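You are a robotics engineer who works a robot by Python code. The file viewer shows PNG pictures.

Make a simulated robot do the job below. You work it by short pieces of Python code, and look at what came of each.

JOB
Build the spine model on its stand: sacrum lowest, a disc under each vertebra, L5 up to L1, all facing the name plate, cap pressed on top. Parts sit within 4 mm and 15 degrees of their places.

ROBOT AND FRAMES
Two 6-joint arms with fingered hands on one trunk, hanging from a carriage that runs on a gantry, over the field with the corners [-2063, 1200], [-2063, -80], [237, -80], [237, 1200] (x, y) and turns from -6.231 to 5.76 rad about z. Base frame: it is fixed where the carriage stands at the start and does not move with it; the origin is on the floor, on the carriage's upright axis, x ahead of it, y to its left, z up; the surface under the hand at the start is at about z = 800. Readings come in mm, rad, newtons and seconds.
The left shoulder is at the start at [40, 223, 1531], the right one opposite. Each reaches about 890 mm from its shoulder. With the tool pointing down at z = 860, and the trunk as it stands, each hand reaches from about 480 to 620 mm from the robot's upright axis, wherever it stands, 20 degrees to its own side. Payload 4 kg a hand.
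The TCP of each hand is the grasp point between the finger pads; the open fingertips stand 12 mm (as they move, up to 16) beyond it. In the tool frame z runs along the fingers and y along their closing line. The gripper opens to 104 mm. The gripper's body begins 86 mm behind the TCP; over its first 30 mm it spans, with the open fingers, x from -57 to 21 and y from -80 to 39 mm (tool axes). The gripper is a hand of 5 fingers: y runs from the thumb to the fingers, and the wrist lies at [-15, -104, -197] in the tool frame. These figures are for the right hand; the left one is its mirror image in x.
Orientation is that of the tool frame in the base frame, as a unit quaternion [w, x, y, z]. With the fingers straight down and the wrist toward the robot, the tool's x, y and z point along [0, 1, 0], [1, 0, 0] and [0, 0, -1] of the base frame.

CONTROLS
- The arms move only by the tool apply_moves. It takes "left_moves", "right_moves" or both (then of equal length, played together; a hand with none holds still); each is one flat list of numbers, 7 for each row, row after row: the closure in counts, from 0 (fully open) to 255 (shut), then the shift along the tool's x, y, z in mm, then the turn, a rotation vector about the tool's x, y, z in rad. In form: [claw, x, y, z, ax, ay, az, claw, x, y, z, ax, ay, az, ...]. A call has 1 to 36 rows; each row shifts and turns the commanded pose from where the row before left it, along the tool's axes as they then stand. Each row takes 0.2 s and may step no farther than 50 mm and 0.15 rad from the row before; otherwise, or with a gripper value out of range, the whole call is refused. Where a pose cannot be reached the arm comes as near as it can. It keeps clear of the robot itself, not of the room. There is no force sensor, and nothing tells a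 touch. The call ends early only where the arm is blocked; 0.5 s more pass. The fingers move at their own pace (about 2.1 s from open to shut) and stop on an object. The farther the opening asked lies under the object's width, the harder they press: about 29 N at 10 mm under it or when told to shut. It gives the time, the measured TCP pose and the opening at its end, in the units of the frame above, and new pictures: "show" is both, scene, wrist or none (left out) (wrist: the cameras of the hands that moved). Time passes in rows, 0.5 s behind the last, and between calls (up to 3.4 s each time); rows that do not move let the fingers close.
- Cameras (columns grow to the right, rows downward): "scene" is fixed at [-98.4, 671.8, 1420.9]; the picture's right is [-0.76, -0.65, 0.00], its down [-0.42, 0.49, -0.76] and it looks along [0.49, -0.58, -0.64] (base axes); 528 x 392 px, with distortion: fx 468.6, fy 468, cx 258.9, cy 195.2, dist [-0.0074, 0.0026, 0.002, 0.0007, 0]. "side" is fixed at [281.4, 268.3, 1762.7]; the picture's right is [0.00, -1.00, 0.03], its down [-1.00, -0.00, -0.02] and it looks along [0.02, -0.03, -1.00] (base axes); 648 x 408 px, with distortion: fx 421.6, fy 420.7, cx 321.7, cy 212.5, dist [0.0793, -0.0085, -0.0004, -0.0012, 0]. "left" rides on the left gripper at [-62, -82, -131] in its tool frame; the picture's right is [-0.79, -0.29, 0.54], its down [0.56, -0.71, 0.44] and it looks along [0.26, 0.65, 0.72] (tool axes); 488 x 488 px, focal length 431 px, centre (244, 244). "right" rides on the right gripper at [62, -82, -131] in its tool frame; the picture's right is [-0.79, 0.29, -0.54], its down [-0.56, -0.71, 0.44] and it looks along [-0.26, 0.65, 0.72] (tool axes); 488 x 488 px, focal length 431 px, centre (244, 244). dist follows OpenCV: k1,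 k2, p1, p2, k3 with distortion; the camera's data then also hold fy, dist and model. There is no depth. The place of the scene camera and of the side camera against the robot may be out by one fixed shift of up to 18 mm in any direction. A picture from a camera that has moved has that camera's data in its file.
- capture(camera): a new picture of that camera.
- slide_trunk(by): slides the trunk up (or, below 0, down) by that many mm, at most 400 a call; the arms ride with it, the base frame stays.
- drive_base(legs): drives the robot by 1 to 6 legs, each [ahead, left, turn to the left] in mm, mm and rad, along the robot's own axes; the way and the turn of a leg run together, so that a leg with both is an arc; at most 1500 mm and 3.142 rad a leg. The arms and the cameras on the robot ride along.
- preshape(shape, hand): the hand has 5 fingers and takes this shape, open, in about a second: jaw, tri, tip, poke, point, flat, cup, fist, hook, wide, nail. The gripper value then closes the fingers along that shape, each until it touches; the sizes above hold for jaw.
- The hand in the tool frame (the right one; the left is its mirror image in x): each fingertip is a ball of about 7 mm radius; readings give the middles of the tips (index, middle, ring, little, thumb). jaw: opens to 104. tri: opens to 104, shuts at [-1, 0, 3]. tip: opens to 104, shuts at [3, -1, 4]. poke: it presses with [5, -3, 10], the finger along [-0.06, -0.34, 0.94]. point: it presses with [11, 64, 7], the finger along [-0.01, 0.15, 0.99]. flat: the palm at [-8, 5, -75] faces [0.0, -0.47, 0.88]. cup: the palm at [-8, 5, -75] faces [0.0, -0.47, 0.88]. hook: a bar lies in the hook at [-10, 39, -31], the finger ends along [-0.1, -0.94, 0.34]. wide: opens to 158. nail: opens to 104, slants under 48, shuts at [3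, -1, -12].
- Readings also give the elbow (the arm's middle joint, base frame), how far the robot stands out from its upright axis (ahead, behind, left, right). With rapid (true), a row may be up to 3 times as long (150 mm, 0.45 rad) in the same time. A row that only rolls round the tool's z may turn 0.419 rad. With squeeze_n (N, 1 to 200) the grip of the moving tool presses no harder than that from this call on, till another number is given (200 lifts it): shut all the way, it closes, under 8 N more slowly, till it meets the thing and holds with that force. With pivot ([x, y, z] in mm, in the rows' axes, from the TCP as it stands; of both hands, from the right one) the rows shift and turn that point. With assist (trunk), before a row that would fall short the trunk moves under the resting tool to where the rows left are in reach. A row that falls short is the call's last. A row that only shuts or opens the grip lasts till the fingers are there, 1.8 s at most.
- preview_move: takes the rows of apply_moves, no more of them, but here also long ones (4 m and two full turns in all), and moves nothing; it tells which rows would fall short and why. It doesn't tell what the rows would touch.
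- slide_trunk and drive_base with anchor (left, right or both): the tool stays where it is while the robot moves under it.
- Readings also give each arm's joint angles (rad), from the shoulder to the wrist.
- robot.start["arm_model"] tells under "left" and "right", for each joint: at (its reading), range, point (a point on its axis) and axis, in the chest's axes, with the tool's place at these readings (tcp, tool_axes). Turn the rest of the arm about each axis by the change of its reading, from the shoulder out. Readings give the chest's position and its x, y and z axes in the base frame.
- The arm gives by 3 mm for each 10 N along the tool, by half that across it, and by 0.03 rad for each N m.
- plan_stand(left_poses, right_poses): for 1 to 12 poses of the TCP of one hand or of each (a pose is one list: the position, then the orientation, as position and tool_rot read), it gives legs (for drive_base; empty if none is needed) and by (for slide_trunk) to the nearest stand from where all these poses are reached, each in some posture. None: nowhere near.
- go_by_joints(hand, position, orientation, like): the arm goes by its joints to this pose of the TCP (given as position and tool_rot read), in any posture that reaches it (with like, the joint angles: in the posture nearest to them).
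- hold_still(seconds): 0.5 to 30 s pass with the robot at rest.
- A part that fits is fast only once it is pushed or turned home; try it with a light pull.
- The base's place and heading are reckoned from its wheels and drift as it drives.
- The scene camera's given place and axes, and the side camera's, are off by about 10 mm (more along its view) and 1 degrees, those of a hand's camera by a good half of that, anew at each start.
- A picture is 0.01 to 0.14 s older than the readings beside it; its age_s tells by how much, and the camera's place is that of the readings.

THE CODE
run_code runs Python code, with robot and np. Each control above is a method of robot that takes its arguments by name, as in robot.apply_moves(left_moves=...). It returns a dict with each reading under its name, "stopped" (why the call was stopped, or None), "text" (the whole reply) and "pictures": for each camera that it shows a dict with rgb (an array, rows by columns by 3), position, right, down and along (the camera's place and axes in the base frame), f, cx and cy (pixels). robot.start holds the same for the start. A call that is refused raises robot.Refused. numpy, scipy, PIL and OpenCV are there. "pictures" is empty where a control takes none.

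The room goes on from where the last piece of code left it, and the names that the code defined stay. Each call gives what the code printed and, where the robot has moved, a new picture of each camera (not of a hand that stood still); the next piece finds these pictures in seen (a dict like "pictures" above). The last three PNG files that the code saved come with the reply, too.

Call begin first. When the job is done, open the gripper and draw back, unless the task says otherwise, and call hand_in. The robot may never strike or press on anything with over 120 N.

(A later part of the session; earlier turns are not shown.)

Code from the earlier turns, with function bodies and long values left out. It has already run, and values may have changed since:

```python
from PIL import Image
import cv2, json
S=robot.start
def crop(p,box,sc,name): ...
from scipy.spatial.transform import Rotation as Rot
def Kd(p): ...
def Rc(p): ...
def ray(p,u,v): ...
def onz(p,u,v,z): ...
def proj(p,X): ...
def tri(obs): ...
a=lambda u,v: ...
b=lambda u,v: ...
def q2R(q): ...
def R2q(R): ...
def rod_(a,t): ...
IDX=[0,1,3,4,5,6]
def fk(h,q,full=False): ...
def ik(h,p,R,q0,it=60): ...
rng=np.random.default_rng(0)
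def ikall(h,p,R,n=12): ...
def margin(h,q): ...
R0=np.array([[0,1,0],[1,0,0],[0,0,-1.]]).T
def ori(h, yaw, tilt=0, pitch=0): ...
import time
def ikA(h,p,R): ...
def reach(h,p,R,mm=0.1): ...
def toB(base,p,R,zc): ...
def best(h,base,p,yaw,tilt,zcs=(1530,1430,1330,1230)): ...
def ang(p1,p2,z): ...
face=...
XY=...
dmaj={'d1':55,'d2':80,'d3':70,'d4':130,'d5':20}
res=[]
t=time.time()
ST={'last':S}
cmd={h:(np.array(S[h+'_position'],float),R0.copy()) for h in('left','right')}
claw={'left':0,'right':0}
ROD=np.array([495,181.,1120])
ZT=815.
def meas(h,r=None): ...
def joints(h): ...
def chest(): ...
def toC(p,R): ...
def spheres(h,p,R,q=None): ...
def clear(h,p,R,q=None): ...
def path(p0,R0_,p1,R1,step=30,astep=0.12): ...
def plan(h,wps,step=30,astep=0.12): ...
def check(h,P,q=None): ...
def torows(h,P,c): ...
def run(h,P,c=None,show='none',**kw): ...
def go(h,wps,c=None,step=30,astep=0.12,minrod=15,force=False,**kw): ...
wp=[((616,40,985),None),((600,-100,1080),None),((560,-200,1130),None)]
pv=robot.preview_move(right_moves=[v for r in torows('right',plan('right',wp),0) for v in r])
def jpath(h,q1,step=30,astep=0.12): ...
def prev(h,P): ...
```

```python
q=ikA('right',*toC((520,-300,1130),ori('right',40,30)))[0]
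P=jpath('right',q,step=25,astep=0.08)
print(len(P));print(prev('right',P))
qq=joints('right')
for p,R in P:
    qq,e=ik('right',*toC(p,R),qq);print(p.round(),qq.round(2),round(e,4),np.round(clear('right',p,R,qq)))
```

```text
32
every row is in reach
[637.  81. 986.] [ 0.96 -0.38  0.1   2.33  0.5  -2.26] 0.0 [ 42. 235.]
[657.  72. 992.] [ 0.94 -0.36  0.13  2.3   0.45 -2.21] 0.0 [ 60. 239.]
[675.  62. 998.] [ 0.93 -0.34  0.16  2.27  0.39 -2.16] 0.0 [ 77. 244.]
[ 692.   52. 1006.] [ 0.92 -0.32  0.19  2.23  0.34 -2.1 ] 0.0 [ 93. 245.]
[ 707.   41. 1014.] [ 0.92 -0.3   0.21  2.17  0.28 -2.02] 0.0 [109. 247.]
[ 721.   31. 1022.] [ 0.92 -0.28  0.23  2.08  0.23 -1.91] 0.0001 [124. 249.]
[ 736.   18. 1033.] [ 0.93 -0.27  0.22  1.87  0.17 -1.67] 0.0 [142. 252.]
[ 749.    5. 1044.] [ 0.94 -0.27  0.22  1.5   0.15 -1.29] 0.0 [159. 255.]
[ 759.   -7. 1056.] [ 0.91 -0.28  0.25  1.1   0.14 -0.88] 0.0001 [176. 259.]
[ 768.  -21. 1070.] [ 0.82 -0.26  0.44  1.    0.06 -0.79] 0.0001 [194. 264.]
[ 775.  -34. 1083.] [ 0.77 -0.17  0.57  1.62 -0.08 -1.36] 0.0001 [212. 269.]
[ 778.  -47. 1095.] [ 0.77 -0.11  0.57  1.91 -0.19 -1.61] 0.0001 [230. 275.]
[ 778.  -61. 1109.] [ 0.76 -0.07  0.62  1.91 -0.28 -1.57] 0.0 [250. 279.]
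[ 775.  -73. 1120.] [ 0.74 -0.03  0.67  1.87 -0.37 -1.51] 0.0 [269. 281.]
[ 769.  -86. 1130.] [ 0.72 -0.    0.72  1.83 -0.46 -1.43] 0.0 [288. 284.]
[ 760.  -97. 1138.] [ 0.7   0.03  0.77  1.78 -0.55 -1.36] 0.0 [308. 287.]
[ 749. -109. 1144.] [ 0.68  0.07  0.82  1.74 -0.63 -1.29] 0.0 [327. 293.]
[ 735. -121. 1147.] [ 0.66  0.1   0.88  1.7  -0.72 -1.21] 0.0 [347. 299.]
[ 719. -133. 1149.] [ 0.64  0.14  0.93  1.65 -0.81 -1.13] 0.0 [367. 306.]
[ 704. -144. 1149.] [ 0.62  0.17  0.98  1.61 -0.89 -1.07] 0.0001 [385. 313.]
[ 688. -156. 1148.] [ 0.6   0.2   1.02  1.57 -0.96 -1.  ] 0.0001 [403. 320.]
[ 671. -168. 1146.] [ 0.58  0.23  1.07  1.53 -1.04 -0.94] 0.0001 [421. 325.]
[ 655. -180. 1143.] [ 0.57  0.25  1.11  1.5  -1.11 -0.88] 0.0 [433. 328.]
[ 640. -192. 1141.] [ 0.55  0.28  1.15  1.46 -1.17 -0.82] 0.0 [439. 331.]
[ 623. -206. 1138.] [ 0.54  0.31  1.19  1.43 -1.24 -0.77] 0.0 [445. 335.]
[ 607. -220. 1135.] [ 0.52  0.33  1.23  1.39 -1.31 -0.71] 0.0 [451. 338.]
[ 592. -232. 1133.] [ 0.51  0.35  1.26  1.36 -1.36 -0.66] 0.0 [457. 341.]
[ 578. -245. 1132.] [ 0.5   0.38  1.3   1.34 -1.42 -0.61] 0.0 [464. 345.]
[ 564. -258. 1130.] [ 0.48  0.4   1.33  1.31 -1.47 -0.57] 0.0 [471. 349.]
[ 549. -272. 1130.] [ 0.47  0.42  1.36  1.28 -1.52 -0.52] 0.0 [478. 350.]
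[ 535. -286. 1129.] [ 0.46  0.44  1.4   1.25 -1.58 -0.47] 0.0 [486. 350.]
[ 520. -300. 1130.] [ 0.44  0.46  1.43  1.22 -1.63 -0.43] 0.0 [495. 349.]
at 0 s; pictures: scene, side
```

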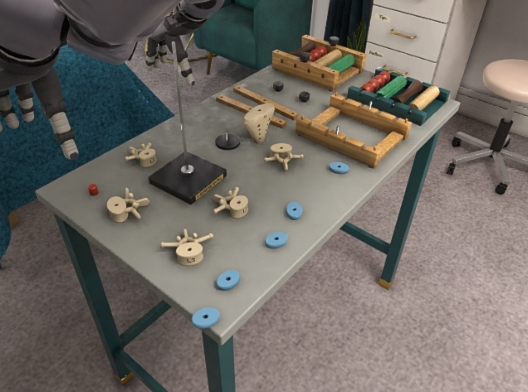

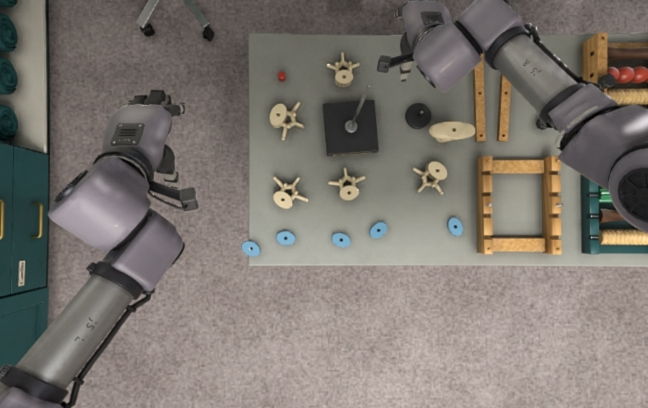

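```python
r=run('right',P);print(r['text'])
```

```text
STOP None [223.4 310.8 -93.2] time: 2.1
left_position: [398.0, 478.5, 1114.7]
left_tool_rot: [0.0, 0.707, 0.707, 0.0]
left_opening: 103.4
left_shape: jaw
left_fingertips: [[-10.8, 57.8, 3.0], [10.6, 59.6, 3.6], [31.3, 59.0, 0.0], [55.6, 55.1, -17.8], [0.4, -58.9, 2.1]]
left_joint angles: [-0.668, 1.311, 0.0, 2.012, 0.48, -0.562, 0.887]
left_elbow: [8.6, 556.6, 1440.7]
right_position: [743.4, 10.8, 1036.8]
right_tool_rot: [0.07, 0.706, 0.655, 0.26]
right_opening: 103.6
right_shape: jaw
right_fingertips: [[10.9, 58.1, 3.2], [-9.6, 58.1, 4.2], [-31.2, 59.1, 0.6], [-54.9, 55.2, -17.9], [-0.6, -58.9, 1.0]]
right_joint angles: [0.901, -0.251, 0.0, 0.281, 1.902, 0.138, -1.709]
right_elbow: [319.8, -138.0, 1348.0]
right hand out of reach, approached as far as the arm can: row 8 (row 8: the arm is stretched; short by 11.0 mm and 0.035 rad)
right joints allow a turn about the tool's z of: [0.0, -0.175]
trunk travel left (down, up): [-784.0, 16.0]
robot x, y, heading: [0.7, -1.1, 0.002]
stands out: [806.0, 94.0, 629.0, 291.0]
chest position: [-0.1, 0.2, 1530.1]
chest axes: [[1.0, 0.0, 0.0], [0.0, 1.0, -0.0001], [0.0, 0.0001, 1.0]]
Traceback (most recent call last):
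  File "code9", line 2, in <module>
    r=run('right',P);print(r['text'])
  File "code6", line 62, in run
    print('STOP',r['stopped'],e.round(1),r['text']);cmd[h]=(pm,Rm);raise RuntimeError('stopped')
                                                                   ^^^^^^^^^^^^^^^^^^^^^^^^^^^^^
RuntimeError: stopped
at 2 s; pictures: scene, right, side
```

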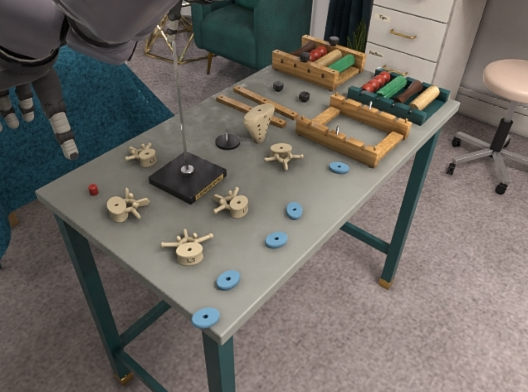

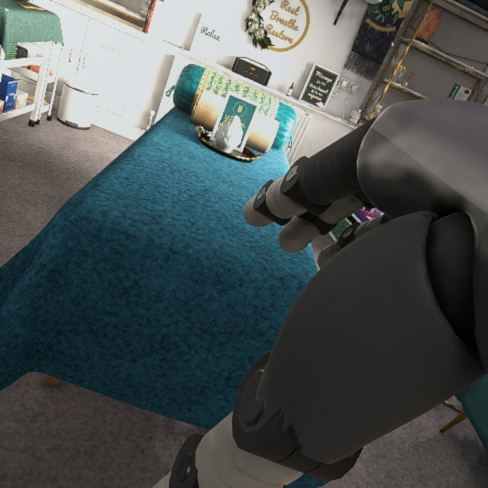

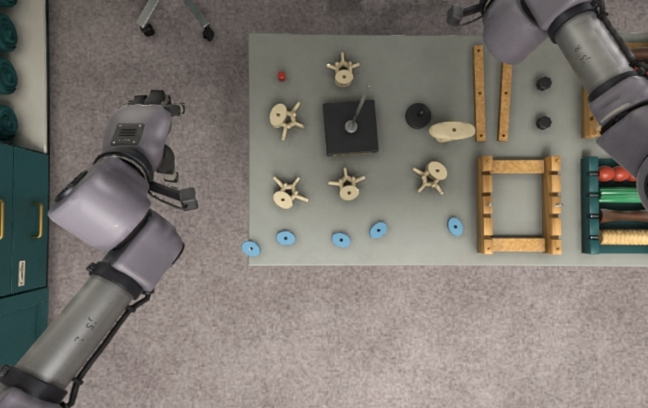

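```python
def gj(h,p,R,q):
    like=[float(v) for v in np.insert(q,2,0)]
    r=robot.go_by_joints(hand=h,position=[float(v) for v in p],orientation=R2q(R),like=like);ST['last']=r;cmd[h]=(np.array(p,float),R)
    pm,Rm=meas(h);print(h,'gj',pm,(pm-p).round(1),(Rot.from_matrix(Rm@R.T).as_rotvec()*1000).round(),joints(h),r['stopped']);return r
r=gj('right',np.array([520,-300,1130.]),ori('right',40,30),q);print(r['text'])
```

```text
right gj [ 519.6 -300.5 1129.8] [-0.4 -0.5 -0.2] [-3. -0.  1.] [ 0.445  0.456  1.428  1.213 -1.637 -0.429] None
time: 4.9
left_position: [398.1, 478.7, 1114.8]
left_tool_rot: [0.0, 0.707, 0.707, 0.0]
left_opening: 103.4
left_shape: jaw
left_fingertips: [[-10.8, 57.8, 3.0], [10.6, 59.6, 3.6], [31.3, 59.0, 0.0], [55.6, 55.1, -17.8], [0.4, -58.9, 2.1]]
left_joint angles: [-0.66, 1.299, 0.0, 2.012, 0.489, -0.571, 0.869]
left_elbow: [7.7, 555.2, 1441.1]
right_position: [519.6, -300.5, 1129.8]
right_tool_rot: [-0.234, 0.408, 0.876, 0.108]
right_opening: 103.7
right_shape: jaw
right_fingertips: [[10.9, 58.1, 3.2], [-9.6, 58.1, 4.2], [-31.2, 59.1, 0.6], [-54.9, 55.2, -17.9], [-0.6, -58.9, 1.0]]
right_joint angles: [0.445, 0.456, 0.0, 1.428, 1.213, -1.637, -0.429]
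right_elbow: [198.5, -377.4, 1264.3]
trunk travel left (down, up): [-784.0, 16.0]
robot x, y, heading: [0.7, -1.1, 0.002]
stands out: [607.0, 94.0, 629.0, 501.0]
chest position: [-0.1, 0.2, 1530.6]
chest axes: [[1.0, 0.0, 0.0], [0.0, 1.0, 0.0], [0.0, 0.0, 1.0]]
at 5 s; pictures: scene, right, side
```

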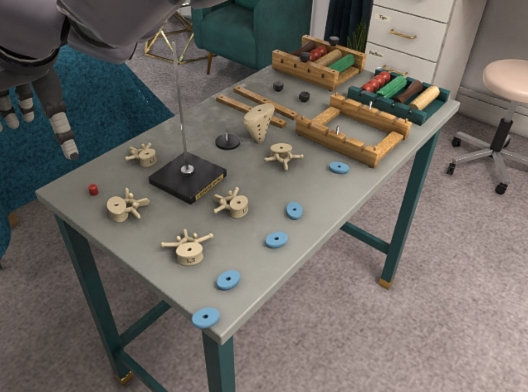

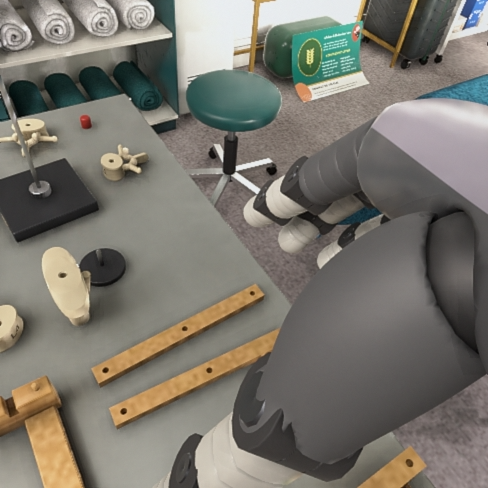

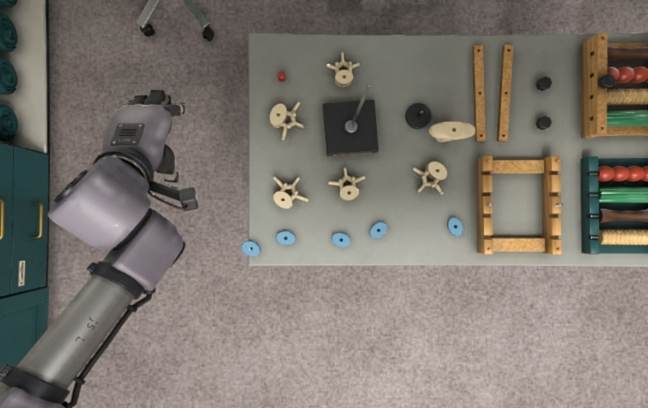

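```python
def grip(h,c,n=1,**kw):
    return run(h,[cmd[h]]*n,c,**kw)
def shape(h,s):
    r=robot.preshape(shape=s,hand=h);ST['last']=r;claw[h]=0;return r
ST['verb']=False
FT={};ims=[]
for s in ('jaw','tri','tip','nail'):
    r=shape('right',s);row=[]
    for c in (0,100,130,150,180,210,255):
        r=grip('right',c,show='wrist' if c in(130,180,255) else 'none');FT[s,c]=(r['right_opening'],np.array(r['right_fingertips']))
        print(s,c,r['right_opening'],r['right_fingertips'])
        if c in(130,180,255):
            p=r['pictures']['right'];im=p['rgb'].copy();u=proj(p,meas('right')[0])[0];cv2.circle(im,(int(u[0]),int(u[1])),4,(255,0,0),-1);row.append(im)
    ims.append(np.vstack(row))
Image.fromarray(np.hstack(ims)).save('a.png')
shape('right','jaw');ST['verb']=True
```

```text
jaw 0 103.7 [[10.9, 58.1, 3.2], [-9.6, 58.1, 4.2], [-31.2, 59.1, 0.6], [-54.9, 55.2, -17.9], [-0.6, -58.9, 1.0]]
jaw 100 61.6 [[8.9, 38.3, 3.5], [-10.4, 38.1, 4.7], [-29.1, 39.2, -0.5], [-51.5, 39.9, -11.8], [0.4, -39.2, 3.0]]
jaw 130 49.1 [[8.3, 33.0, 3.5], [-10.7, 32.1, 3.8], [-28.2, 32.4, -0.1], [-50.1, 34.2, -11.5], [-0.4, -32.4, 3.5]]
jaw 150 43.3 [[7.5, 28.8, 3.9], [-9.9, 29.2, 4.1], [-27.8, 29.6, 0.6], [-49.0, 29.8, -12.0], [-0.1, -29.0, 2.9]]
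jaw 180 31.7 [[6.9, 21.7, 3.6], [-10.0, 22.3, 3.9], [-27.3, 22.8, 0.4], [-49.2, 23.3, -12.9], [-0.5, -22.1, 2.8]]
jaw 210 18.8 [[7.2, 13.3, 3.0], [-9.6, 13.9, 3.3], [-26.9, 16.9, -0.1], [-47.2, 17.2, -11.9], [-0.3, -11.4, 1.7]]
jaw 255 0.2 [[6.2, 3.8, 4.4], [-9.2, 3.4, 2.8], [-25.9, 3.8, 1.0], [-44.3, 5.7, -12.2], [-0.5, -4.7, 2.3]]
tri 0 98.6 [[12.0, 58.6, 4.0], [-10.0, 59.0, 3.7], [-26.2, -7.9, -54.7], [-41.8, -10.5, -61.6], [-0.1, -59.4, 1.8]]
tri 100 63.8 [[8.8, 38.5, 3.9], [-10.3, 39.3, 3.5], [-25.5, -8.6, -56.4], [-42.1, -9.7, -62.1], [0.2, -39.9, 3.1]]
tri 130 50.3 [[8.2, 34.0, 4.5], [-10.0, 31.1, 3.8], [-25.5, -8.6, -56.4], [-42.1, -9.7, -62.1], [0.6, -31.7, 3.2]]
tri 150 42.1 [[8.0, 29.1, 4.7], [-9.4, 27.7, 4.2], [-26.6, -7.3, -54.3], [-41.4, -9.1, -61.7], [-1.1, -27.9, 3.3]]
tri 180 27.7 [[8.2, 22.8, 3.9], [-10.3, 22.4, 3.9], [-26.6, -7.3, -54.3], [-41.6, -9.6, -62.4], [-0.4, -21.6, 3.2]]
tri 210 17.3 [[6.4, 16.7, 4.2], [-9.5, 15.6, 4.6], [-26.6, -7.3, -54.3], [-42.1, -10.0, -60.7], [-0.2, -17.3, 3.2]]
tri 255 0.2 [[6.1, 5.2, 3.8], [-9.8, -0.3, 1.8], [-25.3, -7.3, -58.0], [-42.4, -10.1, -64.1], [-0.2, -1.1, 2.0]]
tip 0 96.2 [[10.6, 56.0, 3.7], [-10.7, -3.7, -47.5], [-26.0, -7.2, -54.8], [-41.9, -9.5, -62.3], [-0.3, -58.7, 1.5]]
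tip 100 64.8 [[9.6, 37.7, 3.9], [-10.7, -3.7, -47.5], [-26.0, -7.2, -54.8], [-41.9, -9.5, -62.3], [-0.4, -39.8, 3.7]]
tip 130 50.6 [[7.6, 31.4, 3.9], [-10.7, -3.7, -47.5], [-26.0, -7.2, -54.8], [-41.9, -10.5, -61.0], [0.1, -33.2, 2.5]]
tip 150 42.6 [[8.1, 28.0, 4.5], [-10.7, -3.7, -47.5], [-26.0, -7.2, -54.8], [-42.2, -10.4, -62.2], [0.4, -29.4, 3.4]]
tip 180 30.6 [[6.9, 21.0, 3.4], [-10.7, -3.7, -47.5], [-27.0, -8.5, -54.6], [-42.2, -10.4, -62.2], [-0.4, -23.2, 2.6]]
tip 210 18.5 [[5.4, 6.2, 1.2], [-9.9, -3.3, -50.9], [-26.0, -7.2, -58.7], [-41.6, -10.2, -63.9], [1.0, -6.9, -0.5]]
tip 255 0.1 [[6.0, 2.0, 3.9], [-9.7, -4.5, -49.1], [-25.8, -7.0, -56.8], [-41.6, -10.2, -63.9], [-1.8, -3.6, 2.6]]
nail 0 96.7 [[11.8, 57.9, 3.6], [-9.8, -3.9, -47.0], [-25.5, -7.1, -55.3], [-42.3, -9.9, -61.5], [-0.1, -60.0, 1.6]]
nail 100 65.7 [[8.7, 35.2, 0.7], [-11.5, -4.5, -47.9], [-26.2, -7.0, -56.0], [-42.6, -9.9, -63.0], [0.6, -36.3, -2.0]]
nail 130 41.7 [[7.8, 23.1, -10.4], [-10.1, -4.3, -49.7], [-26.3, -7.6, -58.3], [-42.2, -10.3, -64.3], [1.7, -24.5, -10.0]]
nail 150 41.4 [[7.7, 27.5, -12.1], [-10.0, -3.9, -47.3], [-25.5, -6.7, -55.1], [-42.2, -10.6, -62.4], [0.1, -29.5, -12.6]]
nail 180 29.3 [[7.6, 21.0, -11.8], [-10.0, -3.9, -47.3], [-25.5, -6.7, -55.1], [-42.2, -10.6, -62.4], [1.3, -23.2, -13.2]]
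nail 210 18.0 [[6.8, 16.5, -11.9], [-10.0, -3.9, -47.3], [-25.5, -6.7, -55.1], [-42.2, -10.6, -62.4], [1.0, -16.7, -12.9]]
nail 255 0.0 [[6.4, 3.3, -11.7], [-10.3, -4.7, -47.9], [-26.6, -7.1, -55.8], [-42.5, -8.7, -62.3], [0.2, -5.8, -12.7]]
at 40 s; pictures: scene, right, side, a.png
```

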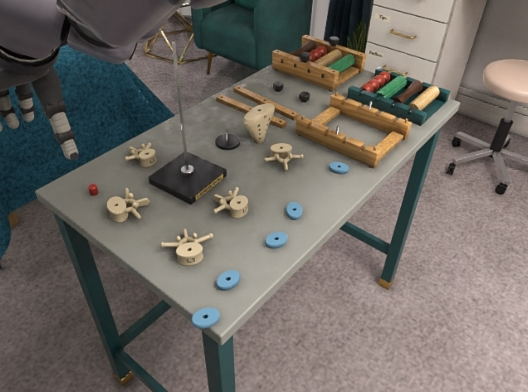

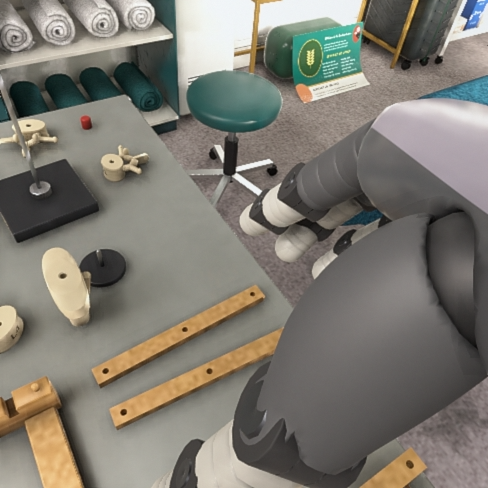

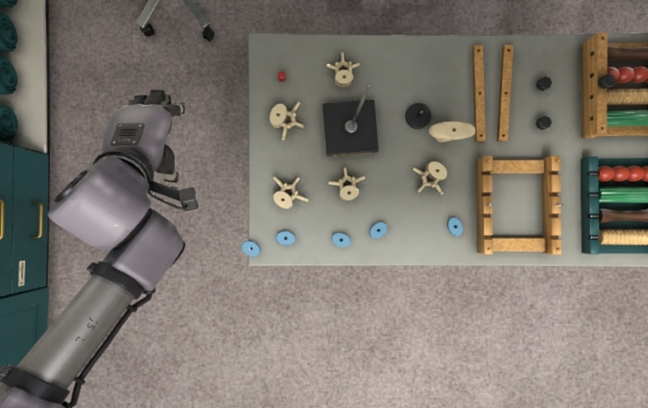

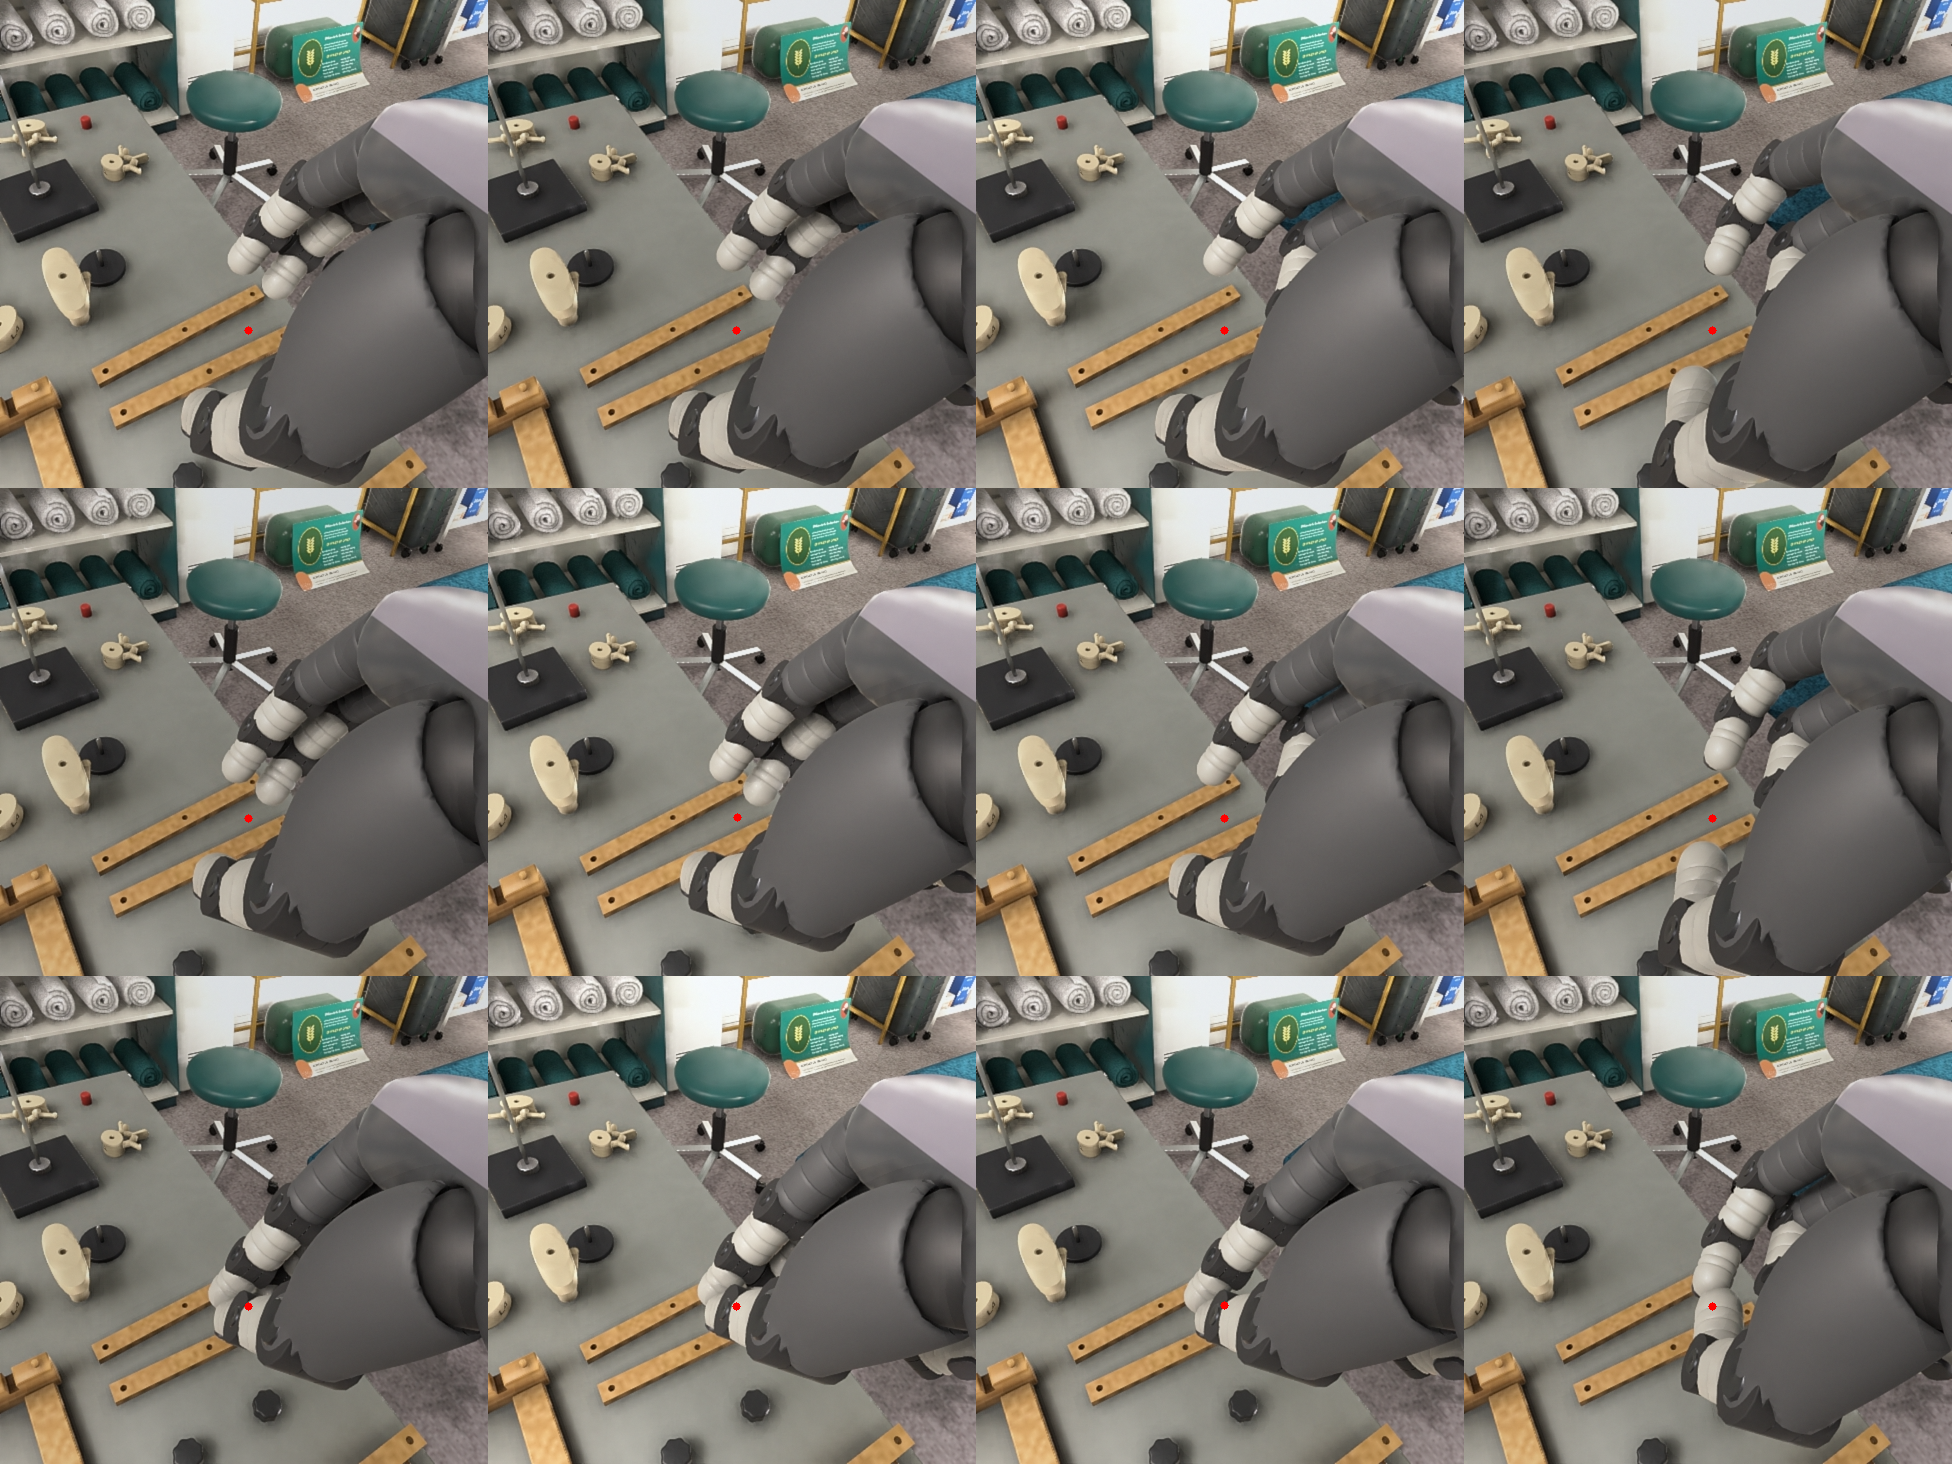

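```python
res=[];h='left'
for bx in (-250,-200,-150,-100,-50):
  for by in (-70,-30,20,70):
    for hd in (-45,-38,-30,-22):
        base=(bx,by,hd)
        m0=min(best(h,base,(495,181,z),94+dw,30,(1530,)) for z in (1160,1100,1000,930) for dw in(-8,8))
        if m0<0.1: continue
        ms={}
        for k in face:
            w=90+face[k]-180
            ms[k]=min(best(h,base,(*XY[k],z),w,30,(1530,1450,1380)) for z in (825,900))
        for k in dmaj: ms[k]=max(best(h,base,(*XY[k],820),dmaj[k]+o,30) for o in (0,180))
        ms['sac']=best(h,base,(*XY['sac'],880),0,30)
        ms['sacrod']=min(best(h,base,(495,181,z),4,30,(1540,)) for z in (1210,1100,1000))
        ms['cap']=best(h,base,(*XY['cap'],820),30,0)
        res.append((round(float(sum(min(v,0.35) for v in ms.values())+3*min(m0,.35)),2),base,round(float(m0),2),{k:round(float(v),2) for k,v in ms.items()}))
res.sort(key=lambda r:-r[0])
for r in res[:10]:print(r)
```

```text
(4.67, (-50, 20, -22), 0.21, {'vA': 0.43, 'vB': 0.5, 'vC': 0.44, 'vD': 0.33, 'vE': 0.11, 'd1': 0.42, 'd2': 0.5, 'd3': 0.5, 'd4': 0.5, 'd5': 0.17, 'sac': 0.27, 'sacrod': 0.5, 'cap': 0.5})
(3.7, (-100, 20, -22), 0.22, {'vA': 0.44, 'vB': 0.5, 'vC': 0.5, 'vD': 0.39, 'vE': -1.0, 'd1': 0.5, 'd2': 0.5, 'd3': 0.46, 'd4': 0.5, 'd5': 0.23, 'sac': 0.32, 'sacrod': 0.5, 'cap': 0.5})
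(3.52, (-150, 70, -30), 0.14, {'vA': 0.35, 'vB': 0.5, 'vC': 0.5, 'vD': 0.45, 'vE': -1.0, 'd1': 0.5, 'd2': 0.5, 'd3': 0.44, 'd4': 0.5, 'd5': 0.25, 'sac': 0.39, 'sacrod': 0.5, 'cap': 0.5})
(3.35, (-100, 70, -30), 0.11, {'vA': 0.43, 'vB': 0.5, 'vC': 0.46, 'vD': 0.39, 'vE': -1.0, 'd1': 0.43, 'd2': 0.5, 'd3': 0.46, 'd4': 0.5, 'd5': 0.18, 'sac': 0.34, 'sacrod': 0.5, 'cap': 0.5})
(3.35, (-50, -30, -22), 0.18, {'vA': 0.49, 'vB': 0.5, 'vC': 0.26, 'vD': 0.47, 'vE': 0.12, 'd1': 0.46, 'd2': 0.5, 'd3': 0.47, 'd4': 0.5, 'd5': 0.28, 'sac': 0.37, 'sacrod': -1.0, 'cap': 0.5})
(3.33, (-100, 70, -22), 0.18, {'vA': 0.44, 'vB': 0.5, 'vC': 0.5, 'vD': 0.27, 'vE': -1.0, 'd1': 0.5, 'd2': 0.5, 'd3': 0.47, 'd4': 0.5, 'd5': 0.13, 'sac': 0.24, 'sacrod': 0.5, 'cap': 0.5})
(3.17, (-50, -70, -22), 0.15, {'vA': 0.5, 'vB': 0.42, 'vC': 0.21, 'vD': 0.37, 'vE': 0.07, 'd1': 0.47, 'd2': 0.5, 'd3': 0.5, 'd4': 0.5, 'd5': 0.3, 'sac': 0.49, 'sacrod': -1.0, 'cap': 0.5})
(2.96, (-50, 70, -30), 0.11, {'vA': 0.44, 'vB': 0.5, 'vC': 0.34, 'vD': 0.31, 'vE': 0.12, 'd1': 0.47, 'd2': 0.5, 'd3': 0.5, 'd4': 0.5, 'd5': 0.13, 'sac': 0.28, 'sacrod': -1.0, 'cap': 0.5})
(2.5, (-150, -30, -22), 0.24, {'vA': 0.36, 'vB': -1.0, 'vC': 0.5, 'vD': 0.39, 'vE': -1.0, 'd1': 0.5, 'd2': 0.42, 'd3': 0.5, 'd4': 0.5, 'd5': 0.28, 'sac': 0.48, 'sacrod': 0.5, 'cap': 0.5})
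(2.37, (-150, -70, -22), 0.23, {'vA': 0.29, 'vB': -1.0, 'vC': 0.49, 'vD': 0.43, 'vE': -1.0, 'd1': 0.5, 'd2': 0.39, 'd3': 0.5, 'd4': 0.5, 'd5': 0.24, 'sac': 0.5, 'sacrod': 0.5, 'cap': 0.5})
at 40 s; pictures: none, as the robot has not moved
```

```python
for base in ((-100,20,-22),(-100,-30,-15),(-100,-60,-15),(-150,-30,-22),(-50,-60,-12),(-100,0,-15)):
    print(base)
    for w in (94,4):
      for z in (1170,1050,920):
        print('  ',w,z,[ (q.round(2).tolist(),round(float(margin('left',q)),2)) for q in ikA('left',*toB(base,(495,181,z),ori('left',w,30),1530))])
```

```text
(-100, 20, -22)
   94 1170 [([0.23, 0.2, 2.0, 2.48, 1.98, -1.32], 0.02), ([0.25, -0.11, 1.69, -0.92, -1.73, 1.97], 0.28)]
   94 1050 [([0.15, 0.15, 1.71, 2.49, 1.69, -1.09], 0.32), ([0.17, -0.09, 1.41, -0.89, -1.49, 2.25], 0.31)]
   94 920 [([0.21, 0.1, 1.22, 2.43, 1.35, -0.82], 0.44), ([0.24, -0.06, 0.88, -0.94, -1.2, 2.62], 0.34)]
   4 1170 [([-0.11, 1.03, 1.78, -2.17, 0.77, -2.31], 0.69), ([-0.13, 0.71, 2.08, 0.57, -1.03, 0.99], 0.44), ([-1.03, 2.08, 1.81, -0.8, -0.39, -2.78], 0.12), ([-1.02, 2.46, 2.04, 2.75, 0.64, 0.31], 0.11)]
   4 1050 [([-0.1, 0.73, 1.49, -2.18, 0.62, -2.69], 0.31), ([-0.12, 0.48, 1.78, 0.51, -0.83, 0.72], 0.73)]
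   4 920 [([-0.01, 0.33, 1.32, 0.64, -0.55, 0.36], 0.73), ([0.02, 0.45, 0.96, -1.78, 0.41, 2.81], 0.19)]
(-100, -30, -15)
   94 1170 [([0.27, 0.17, 1.95, 2.5, 1.89, -1.39], 0.12), ([0.29, -0.13, 1.65, -0.91, -1.64, 1.9], 0.27)]
   94 1050 [([0.18, 0.13, 1.67, 2.5, 1.59, -1.17], 0.37), ([0.2, -0.1, 1.36, -0.89, -1.4, 2.18], 0.3)]
   94 920 [([0.25, 0.09, 1.17, 2.41, 1.26, -0.9], 0.45), ([0.28, -0.06, 0.81, -0.98, -1.11, 2.57], 0.34)]
   4 1170 [([0.04, 0.88, 1.65, -2.08, 0.88, -2.62], 0.38), ([0.02, 0.62, 1.98, 0.67, -1.11, 0.76], 0.54), ([-1.08, 2.3, 1.64, -1.23, -0.37, -2.21], 0.07), ([-1.06, 2.53, 1.96, 2.57, 0.59, 0.47], 0.03)]
   4 1050 [([0.02, 0.64, 1.36, -2.06, 0.7, -2.98], 0.02), ([0.0, 0.44, 1.69, 0.64, -0.89, 0.5], 0.82)]
   4 920 [([0.11, 0.32, 1.21, 0.79, -0.62, 0.12], 0.72), ([0.15, 0.41, 0.81, -1.7, 0.51, 2.58], 0.42)]
(-100, -60, -15)
   94 1170 [([0.25, 0.29, 1.95, 2.62, 1.9, -1.35], 0.11), ([0.26, -0.05, 1.69, -0.82, -1.65, 1.89], 0.35)]
   94 1050 [([0.16, 0.22, 1.68, 2.58, 1.59, -1.16], 0.28), ([0.18, -0.04, 1.4, -0.83, -1.4, 2.16], 0.37)]
   94 920 [([0.22, 0.15, 1.19, 2.47, 1.24, -0.91], 0.39), ([0.25, -0.02, 0.85, -0.93, -1.09, 2.53], 0.39)]
   4 1170 [([-0.0, 0.96, 1.61, -1.96, 0.81, -2.69], 0.31), ([-0.04, 0.75, 1.96, 0.77, -1.01, 0.78], 0.55), ([-1.05, 2.24, 1.59, -1.45, -0.33, -2.04], 0.1), ([-1.03, 2.41, 1.94, 2.5, 0.52, 0.42], 0.13)]
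   4 1050 [([-0.02, 0.53, 1.67, 0.73, -0.85, 0.49], 0.84)]
   4 920 [([0.11, 0.38, 1.18, 0.9, -0.62, 0.06], 0.78), ([0.15, 0.45, 0.76, -1.59, 0.53, 2.49], 0.52)]
(-150, -30, -22)
   94 1170 [([0.31, 0.4, 1.83, 2.71, 1.93, -1.23], 0.08), ([0.33, 0.08, 1.59, -0.73, -1.72, 2.0], 0.29)]
   94 1050 [([0.24, 0.31, 1.55, 2.65, 1.62, -1.06], 0.21), ([0.26, 0.06, 1.29, -0.74, -1.45, 2.25], 0.46)]
   94 920 [([0.32, 0.22, 1.03, 2.52, 1.25, -0.82], 0.34), ([0.36, 0.05, 0.7, -0.86, -1.1, 2.62], 0.38)]
   4 1170 [([-0.02, 1.02, 1.53, -1.94, 0.74, -2.63], 0.38), ([-0.06, 0.85, 1.88, 0.76, -0.92, 0.89], 0.63), ([-1.04, 2.17, 1.52, -1.5, -0.28, -1.94], 0.12), ([-1.01, 2.33, 1.85, 2.56, 0.45, 0.4], 0.14)]
   4 1050 [([-0.01, 0.6, 1.59, 0.72, -0.77, 0.59], 0.92)]
   4 920 [([0.15, 0.43, 1.09, 0.92, -0.55, 0.11], 0.83), ([0.2, 0.48, 0.65, -1.48, 0.48, 2.45], 0.56)]
(-50, -60, -12)
   94 1170 [([0.15, 0.19, 2.1, 2.53, 1.9, -1.43], 0.1), ([0.17, -0.17, 1.81, -0.93, -1.61, 1.81], 0.23)]
   94 1050 [([0.06, 0.14, 1.82, 2.51, 1.59, -1.21], 0.35), ([0.07, -0.13, 1.52, -0.91, -1.37, 2.11], 0.27)]
   94 920 [([0.1, 0.09, 1.36, 2.43, 1.26, -0.95], 0.43), ([0.13, -0.08, 1.01, -0.99, -1.1, 2.49], 0.32)]
   4 1170 [([-0.1, 0.99, 1.75, -2.0, 0.78, -2.6], 0.4), ([-0.12, 0.73, 2.09, 0.72, -1.02, 0.82], 0.42), ([-1.03, 2.17, 1.75, -1.22, -0.34, -2.4], 0.12), ([-1.01, 2.44, 2.07, 2.57, 0.6, 0.31], 0.13)]
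   4 1050 [([-0.09, 0.69, 1.46, -2.0, 0.67, -3.0], 0.0), ([-0.12, 0.49, 1.8, 0.68, -0.87, 0.5], 0.71)]
   4 920 [([-0.0, 0.34, 1.34, 0.83, -0.64, 0.1], 0.75), ([0.03, 0.44, 0.95, -1.68, 0.52, 2.59], 0.41)]
(-100, 0, -15)
   94 1170 [([0.28, 0.05, 1.93, 2.38, 1.86, -1.43], 0.15), ([0.3, -0.2, 1.6, -0.98, -1.62, 1.91], 0.2)]
   94 1050 [([0.2, 0.04, 1.65, 2.41, 1.59, -1.18], 0.42), ([0.23, -0.16, 1.32, -0.96, -1.4, 2.2], 0.24)]
   94 920 [([0.28, 0.03, 1.14, 2.35, 1.27, -0.87], 0.43), ([0.31, -0.11, 0.76, -1.03, -1.12, 2.61], 0.29)]
   4 1170 [([0.09, 0.79, 1.69, -2.19, 0.95, -2.58], 0.42), ([0.07, 0.49, 1.99, 0.58, -1.2, 0.72], 0.53), ([-1.1, 2.37, 1.68, -1.05, -0.41, -2.33], 0.05)]
   4 1050 [([0.04, 0.59, 1.4, -2.18, 0.74, -2.91], 0.1), ([0.03, 0.35, 1.7, 0.55, -0.93, 0.5], 0.76)]
   4 920 [([0.12, 0.26, 1.23, 0.69, -0.62, 0.17], 0.66), ([0.15, 0.37, 0.85, -1.81, 0.49, 2.68], 0.32)]
at 40 s; pictures: none, as the robot has not moved
```

```python
print(check('left',plan('left',[((450,540,1160),ori('left',15,15))])))
go('left',[((450,540,1160),ori('left',15,15))])
def drive(legs,**kw):
    c0,Rb0=chest(); rel={h:(Rb0.T@(cmd[h][0]-c0),Rb0.T@cmd[h][1]) for h in cmd}
    r=robot.drive_base(legs=legs,**kw);ST['last']=r
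    for h in cmd: cmd[h]=meas(h)
    print(r['robot x, y, heading'],r['chest position'],r['stopped']);return r
r=drive([[-110,-60,0],[0,0,-0.28]]);print(r['text'])
```

```text
{'err': 0.1441, 'margin': 0.28, 'rod': 309, 'fing': 328, 'tab': 373, 'dq': 0.64, 'q': array([-0.5 ,  1.43,  1.83,  1.07, -0.44,  0.78])}
Traceback (most recent call last):
  File "code14", line 3, in <module>
    go('left',[((450,540,1160),ori('left',15,15))])
    ~~^^^^^^^^^^^^^^^^^^^^^^^^^^^^^^^^^^^^^^^^^^^^^
  File "code6", line 67, in go
    if not force and (k['err']>0.003 or k['rod']<minrod or k['dq']>0.6): raise RuntimeError(str(k))
                                                                         ^^^^^^^^^^^^^^^^^^^^^^^^^^
RuntimeError: {'err': 0.1441, 'margin': 0.28, 'rod': 309, 'fing': 328, 'tab': 373, 'dq': 0.64, 'q': array([-0.5 ,  1.43,  1.83,  1.07, -0.44,  0.78])}
at 40 s; pictures: none, as the robot has not moved
```

```python
def sv(h,q):
    pp,RR,P,A=fk(h,q,True);J=np.vstack([np.cross(A,pp-P).T/300,A.T]);return np.linalg.svd(J)[1][-1]*np.sign(np.linalg.det(J))
def check(h,P,q=None):
    q=joints(h) if q is None else q;mm=9;dr=1e9;dz=1e9;em=0;dq=0;df=1e9;s=9
    for p,R in P:
        q2,e=ik(h,*toC(p,R),q);dq=max(dq,np.abs(q2-q).max());q=q2;em=max(em,e);mm=min(mm,margin(h,q));s=min(s,abs(sv(h,q)))
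        a_,b_=clear(h,p,R,q);dr=min(dr,a_);dz=min(dz,b_)
        for y in(-62,0,62):
            for z in (0,-40):
                c=p+R@np.array([0,y,z]);df=min(df,np.linalg.norm(c-[ROD[0],ROD[1],min(c[2],ROD[2])]))
    return dict(err=round(float(em),4),margin=round(float(mm),2),rod=round(float(dr)),fing=round(float(df)),tab=round(float(dz)),dq=round(float(dq),2),sv=round(float(s),3),q=q.round(2))
print(sv('left',joints('left')))
for w,tl in ((20,20),(40,20),(40,30),(60,30)):
  for p in ((450,500,1160),(480,520,1150)):
    print(w,tl,p,[(q.round(2),round(sv('left',q),3)) for q in ikA('left',*toC(p,ori('left',w,tl))) if q[4]<0],check('left',plan('left',[(p,ori('left',w,tl))])))
```

```text
0.040133960509192414
20 20 (450, 500, 1160) [] {'err': 0.1186, 'margin': 0.43, 'rod': 301, 'fing': 307, 'tab': 370, 'dq': 0.24, 'sv': 0.0, 'q': array([-0.51,  1.35,  1.92,  0.85, -0.5 ,  1.05])}
20 20 (480, 520, 1150) [(array([-0.2 ,  1.1 ,  1.78,  0.97, -0.75,  0.7 ]), np.float64(0.194)), (array([-1.  ,  2.11,  1.42, -2.21, -0.2 , -1.47]), np.float64(-0.114))] {'err': 0.0, 'margin': 0.53, 'rod': 301, 'fing': 311, 'tab': 368, 'dq': 0.14, 'sv': 0.072, 'q': array([-0.2 ,  1.1 ,  1.78,  0.97, -0.75,  0.7 ])}
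40 20 (450, 500, 1160) [(array([-0.48,  1.21,  1.99,  0.42, -0.78,  1.57]), np.float64(0.076))] {'err': 0.0001, 'margin': 0.5, 'rod': 295, 'fing': 297, 'tab': 369, 'dq': 0.15, 'sv': 0.027, 'q': array([-0.48,  1.21,  1.99,  0.42, -0.78,  1.57])}
40 20 (480, 520, 1150) [(array([-0.21,  0.98,  1.86,  0.53, -0.91,  1.21]), np.float64(0.217)), (array([-0.98,  1.84,  1.71, -0.17, -0.35,  2.76]), np.float64(-0.093))] {'err': 0.0, 'margin': 0.51, 'rod': 294, 'fing': 307, 'tab': 367, 'dq': 0.08, 'sv': 0.072, 'q': array([-0.21,  0.98,  1.86,  0.53, -0.91,  1.21])}
40 30 (450, 500, 1160) [] {'err': 0.1737, 'margin': 0.28, 'rod': 299, 'fing': 297, 'tab': 367, 'dq': 0.32, 'sv': 0.0, 'q': array([-0.79,  1.48,  1.88,  0.03, -0.31,  2.27])}
40 30 (480, 520, 1150) [(array([-0.34,  1.08,  1.83,  0.59, -0.62,  1.36]), np.float64(0.169)), (array([-0.99,  1.87,  1.5 , -1.18, -0.2 , -2.37]), np.float64(-0.053))] {'err': 0.0, 'margin': 0.52, 'rod': 298, 'fing': 307, 'tab': 366, 'dq': 0.07, 'sv': 0.053, 'q': array([-0.34,  1.08,  1.83,  0.59, -0.62,  1.36])}
60 30 (450, 500, 1160) [(array([-0.44,  1.02,  2.02,  0.16, -0.93,  1.93]), np.float64(0.137)), (array([-0.91,  1.64,  1.97, -0.09, -0.73,  2.83]), np.float64(-0.113))] {'err': 0.0001, 'margin': 0.43, 'rod': 292, 'fing': 279, 'tab': 367, 'dq': 0.22, 'sv': 0.01, 'q': array([-0.44,  1.02,  2.02,  0.16, -0.94,  1.93])}
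60 30 (480, 520, 1150) [(array([-0.25,  0.88,  1.89,  0.23, -0.95,  1.68]), np.float64(0.242))] {'err': 0.0, 'margin': 0.51, 'rod': 291, 'fing': 291, 'tab': 366, 'dq': 0.09, 'sv': 0.058, 'q': array([-0.25,  0.88,  1.89,  0.23, -0.95,  1.68])}
at 40 s; pictures: none, as the robot has not moved
```

```python
go('left',[((510,520,1170),ori('left',40,20))],step=20,astep=0.08)
def drive(legs,**kw):
    r=robot.drive_base(legs=legs,**kw);ST['last']=r
    for h in cmd: cmd[h]=meas(h)
    print(r['robot x, y, heading'],r['chest position'],r['stopped']);return r
r=drive([[-110,-60,0],[0,0,-0.28]]);print(r['text'])
```

```text
left at [ 509.7  520.9 1170.3] err [-0.3  0.9  0.3] [1. 1. 1.] open 103.4 t 43.0
[-107.8, -62.6, -0.274] [-108.5, -60.1, 1531.4] None
time: 45.2
left_position: [522.9, 301.8, 1171.5]
left_tool_rot: [0.145, 0.535, 0.827, -0.094]
left_opening: 103.6
left_shape: jaw
left_fingertips: [[-10.8, 57.8, 3.0], [10.6, 59.6, 3.6], [31.3, 59.0, 0.0], [55.6, 55.1, -17.8], [0.4, -58.9, 2.1]]
left_joint angles: [-0.052, 0.906, 0.0, 1.815, 0.557, -1.031, 1.091]
left_elbow: [82.1, 399.4, 1318.9]
right_position: [311.0, -490.7, 1130.0]
right_tool_rot: [-0.216, 0.524, 0.812, 0.139]
right_opening: 98.3
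right_shape: jaw
right_fingertips: [[10.5, 58.3, 3.3], [-9.7, 59.0, 3.6], [-31.5, 59.6, 0.5], [-54.4, 54.3, -18.4], [0.2, -59.4, 1.7]]
right_joint angles: [0.447, 0.456, 0.0, 1.426, 1.215, -1.637, -0.431]
right_elbow: [-15.5, -474.8, 1263.5]
trunk travel left (down, up): [-784.0, 16.0]
robot x, y, heading: [-107.8, -62.6, -0.274]
stands out: [607.0, 94.0, 610.0, 501.0]
chest position: [-108.5, -60.1, 1531.4]
chest axes: [[0.9621, -0.2728, -0.0001], [0.2728, 0.9621, 0.0002], [0.0, -0.0002, 1.0]]
at 45 s; pictures: scene, right, left, side
```

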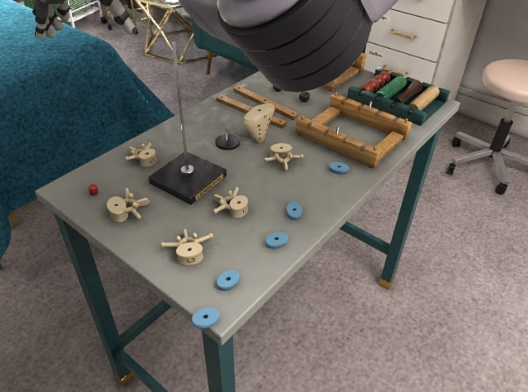

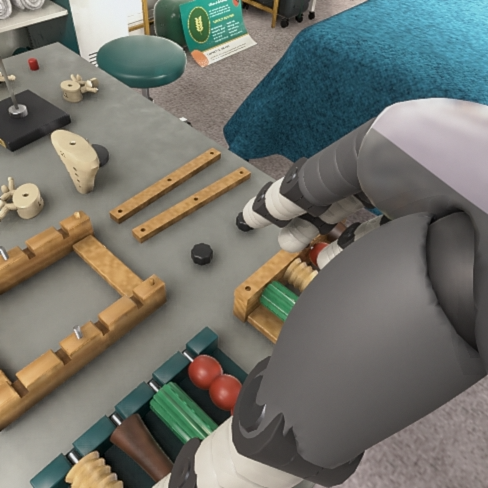

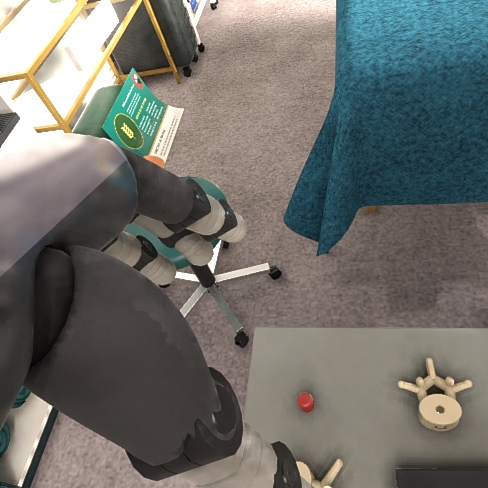

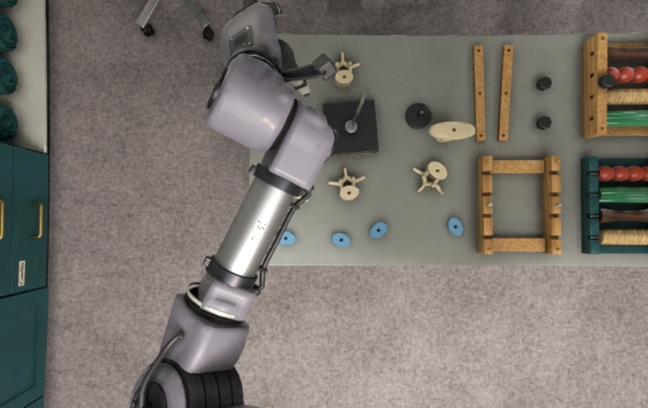

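```python
def chest():
    r=ST['last']; return np.array(r['chest position'],float),Rot.from_matrix(np.array(r['chest axes']).T).as_matrix()
def orth(M): return Rot.from_matrix(M).as_matrix()
CAMN={}
for h in('left','right'):
    p=S['pictures'][h];CAMN[h]=(np.array([62. if h=='right' else -62,-82,-131]),R0.T@orth(Rc(p)))
    print(h,R0.T@(p['position']-np.array(S[h+'_position'])),CAMN[h][1].round(4))
CAM=dict(CAMN)
def lookat(h,X,R,d,px):
    t,Rk=CAM[h];v=np.array([(px[0]-244)/431.1,(px[1]-244)/431.1,1]);v/=np.linalg.norm(v)
    return np.array(X,float)-R@(t+Rk@v*d)
def solB(h,p,R,zc=None):
    c,Rb=chest();c=c.copy()
    if zc is not None:c[2]=zc
    return [q for q in ikA(h,Rb.T@(p-c),Rb.T@R) if sv(h,q)*(1 if h=='left' else SGR)>0.06 and q[4]<0 and margin(h,q)>0.08]
SGR=np.sign(sv('right',joints('right')))
def okc(k,minrod,mintab): return k['err']<0.002 and k['rod']>minrod and k['fing']>minrod+25 and k['dq']<0.35 and k['sv']>0.04 and k['margin']>0.04 and k['tab']>mintab
def route(h,p,R,minrod=30,minz=None,step=35,astep=0.12,tries=300):
    p=np.array(p,float);p0,R0_=cmd[h]
    if minz is None:minz=min(p[2],p0[2])-1
    def good(P): return min(x[0][2] for x in P)>=minz and okc(check(h,P),minrod,10)
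    P=plan(h,[(p,R)],step,astep)
    if good(P): return P
    Rm=R0_@Rot.from_rotvec(Rot.from_matrix(R0_.T@R).as_rotvec()/2).as_matrix()
    c=[]
    for i in range(tries):
        v=(p+p0)/2+rng.normal(0,1,3)*[130,130,90];v[2]=max(v[2],minz+1)
        c.append((np.linalg.norm(v-p)+np.linalg.norm(v-p0),v))
    c.sort(key=lambda x:x[0])
    for _,v in c:
        Rv=[Rm,Rm,R,R0_][rng.integers(4)]
        if not solB(h,v,Rv):continue
        P=plan(h,[(v,Rv),(p,R)],step,astep)
        if good(P): return P
    raise RuntimeError('no route')
def travel(h,p,R,show='none',**kw): return run(h,route(h,p,R,**kw),show=show)
def slide(dz):
    r=robot.slide_trunk(by=float(dz));ST['last']=r
    for h in cmd:
        cmd[h]=(cmd[h][0]+[0,0,dz],cmd[h][1])
    print('trunk',r['chest position'],(meas('left')[0]-cmd['left'][0]).round(1),r['stopped']);return r
for X in ((480,190,830),(300,280,830),(400,30,830),(520,320,830)):
  print(X)
  for tl in (0,25,45):
    print('  ',tl,[w for w in range(-60,181,20) if solB('left',(p:=lookat('left',X,ori('left',w,tl),330,(350,260))),ori('left',w,tl)) and clear('left',p,ori('left',w,tl),solB('left',p,ori('left',w,tl))[0])[0]>40], p.round())
```

```text
left [ -61.8  -82.7 -130.2] [[-0.789   0.5584  0.2564]
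 [-0.2899 -0.7061  0.646 ]
 [ 0.5418  0.4354  0.719 ]]
right [  59.8  -83.4 -130.4] [[-0.7888 -0.5579 -0.258 ]
 [ 0.2879 -0.7062  0.6468]
 [-0.5431  0.4359  0.7177]]
(480, 190, 830)
   0 [-60, -40, -20, 0, 20, 40, 60, 80, 100] [574. 155. 977.]
   25 [-20, 0, 20, 40, 60, 80, 100, 120] [574.  96. 948.]
   45 [0, 20, 40] [574.  61. 909.]
(300, 280, 830)
   0 [-60, 0, 20, 40, 60, 80, 100] [394. 245. 977.]
   25 [-40, -20, 20, 40, 60, 80, 100, 120] [394. 186. 948.]
   45 [0, 40, 60, 140] [394. 151. 909.]
(400, 30, 830)
   0 [-60, -40, -20, 0] [494.  -5. 977.]
   25 [-20, 0, 20] [494. -64. 948.]
   45 [-20, 0, 20] [494. -99. 909.]
(520, 320, 830)
   0 [-40, -20, 0, 20, 40] [614. 285. 977.]
   25 [0, 20, 40, 60, 80] [614. 226. 948.]
   45 [80] [614. 191. 909.]
at 45 s; pictures: none, as the robot has not moved
```

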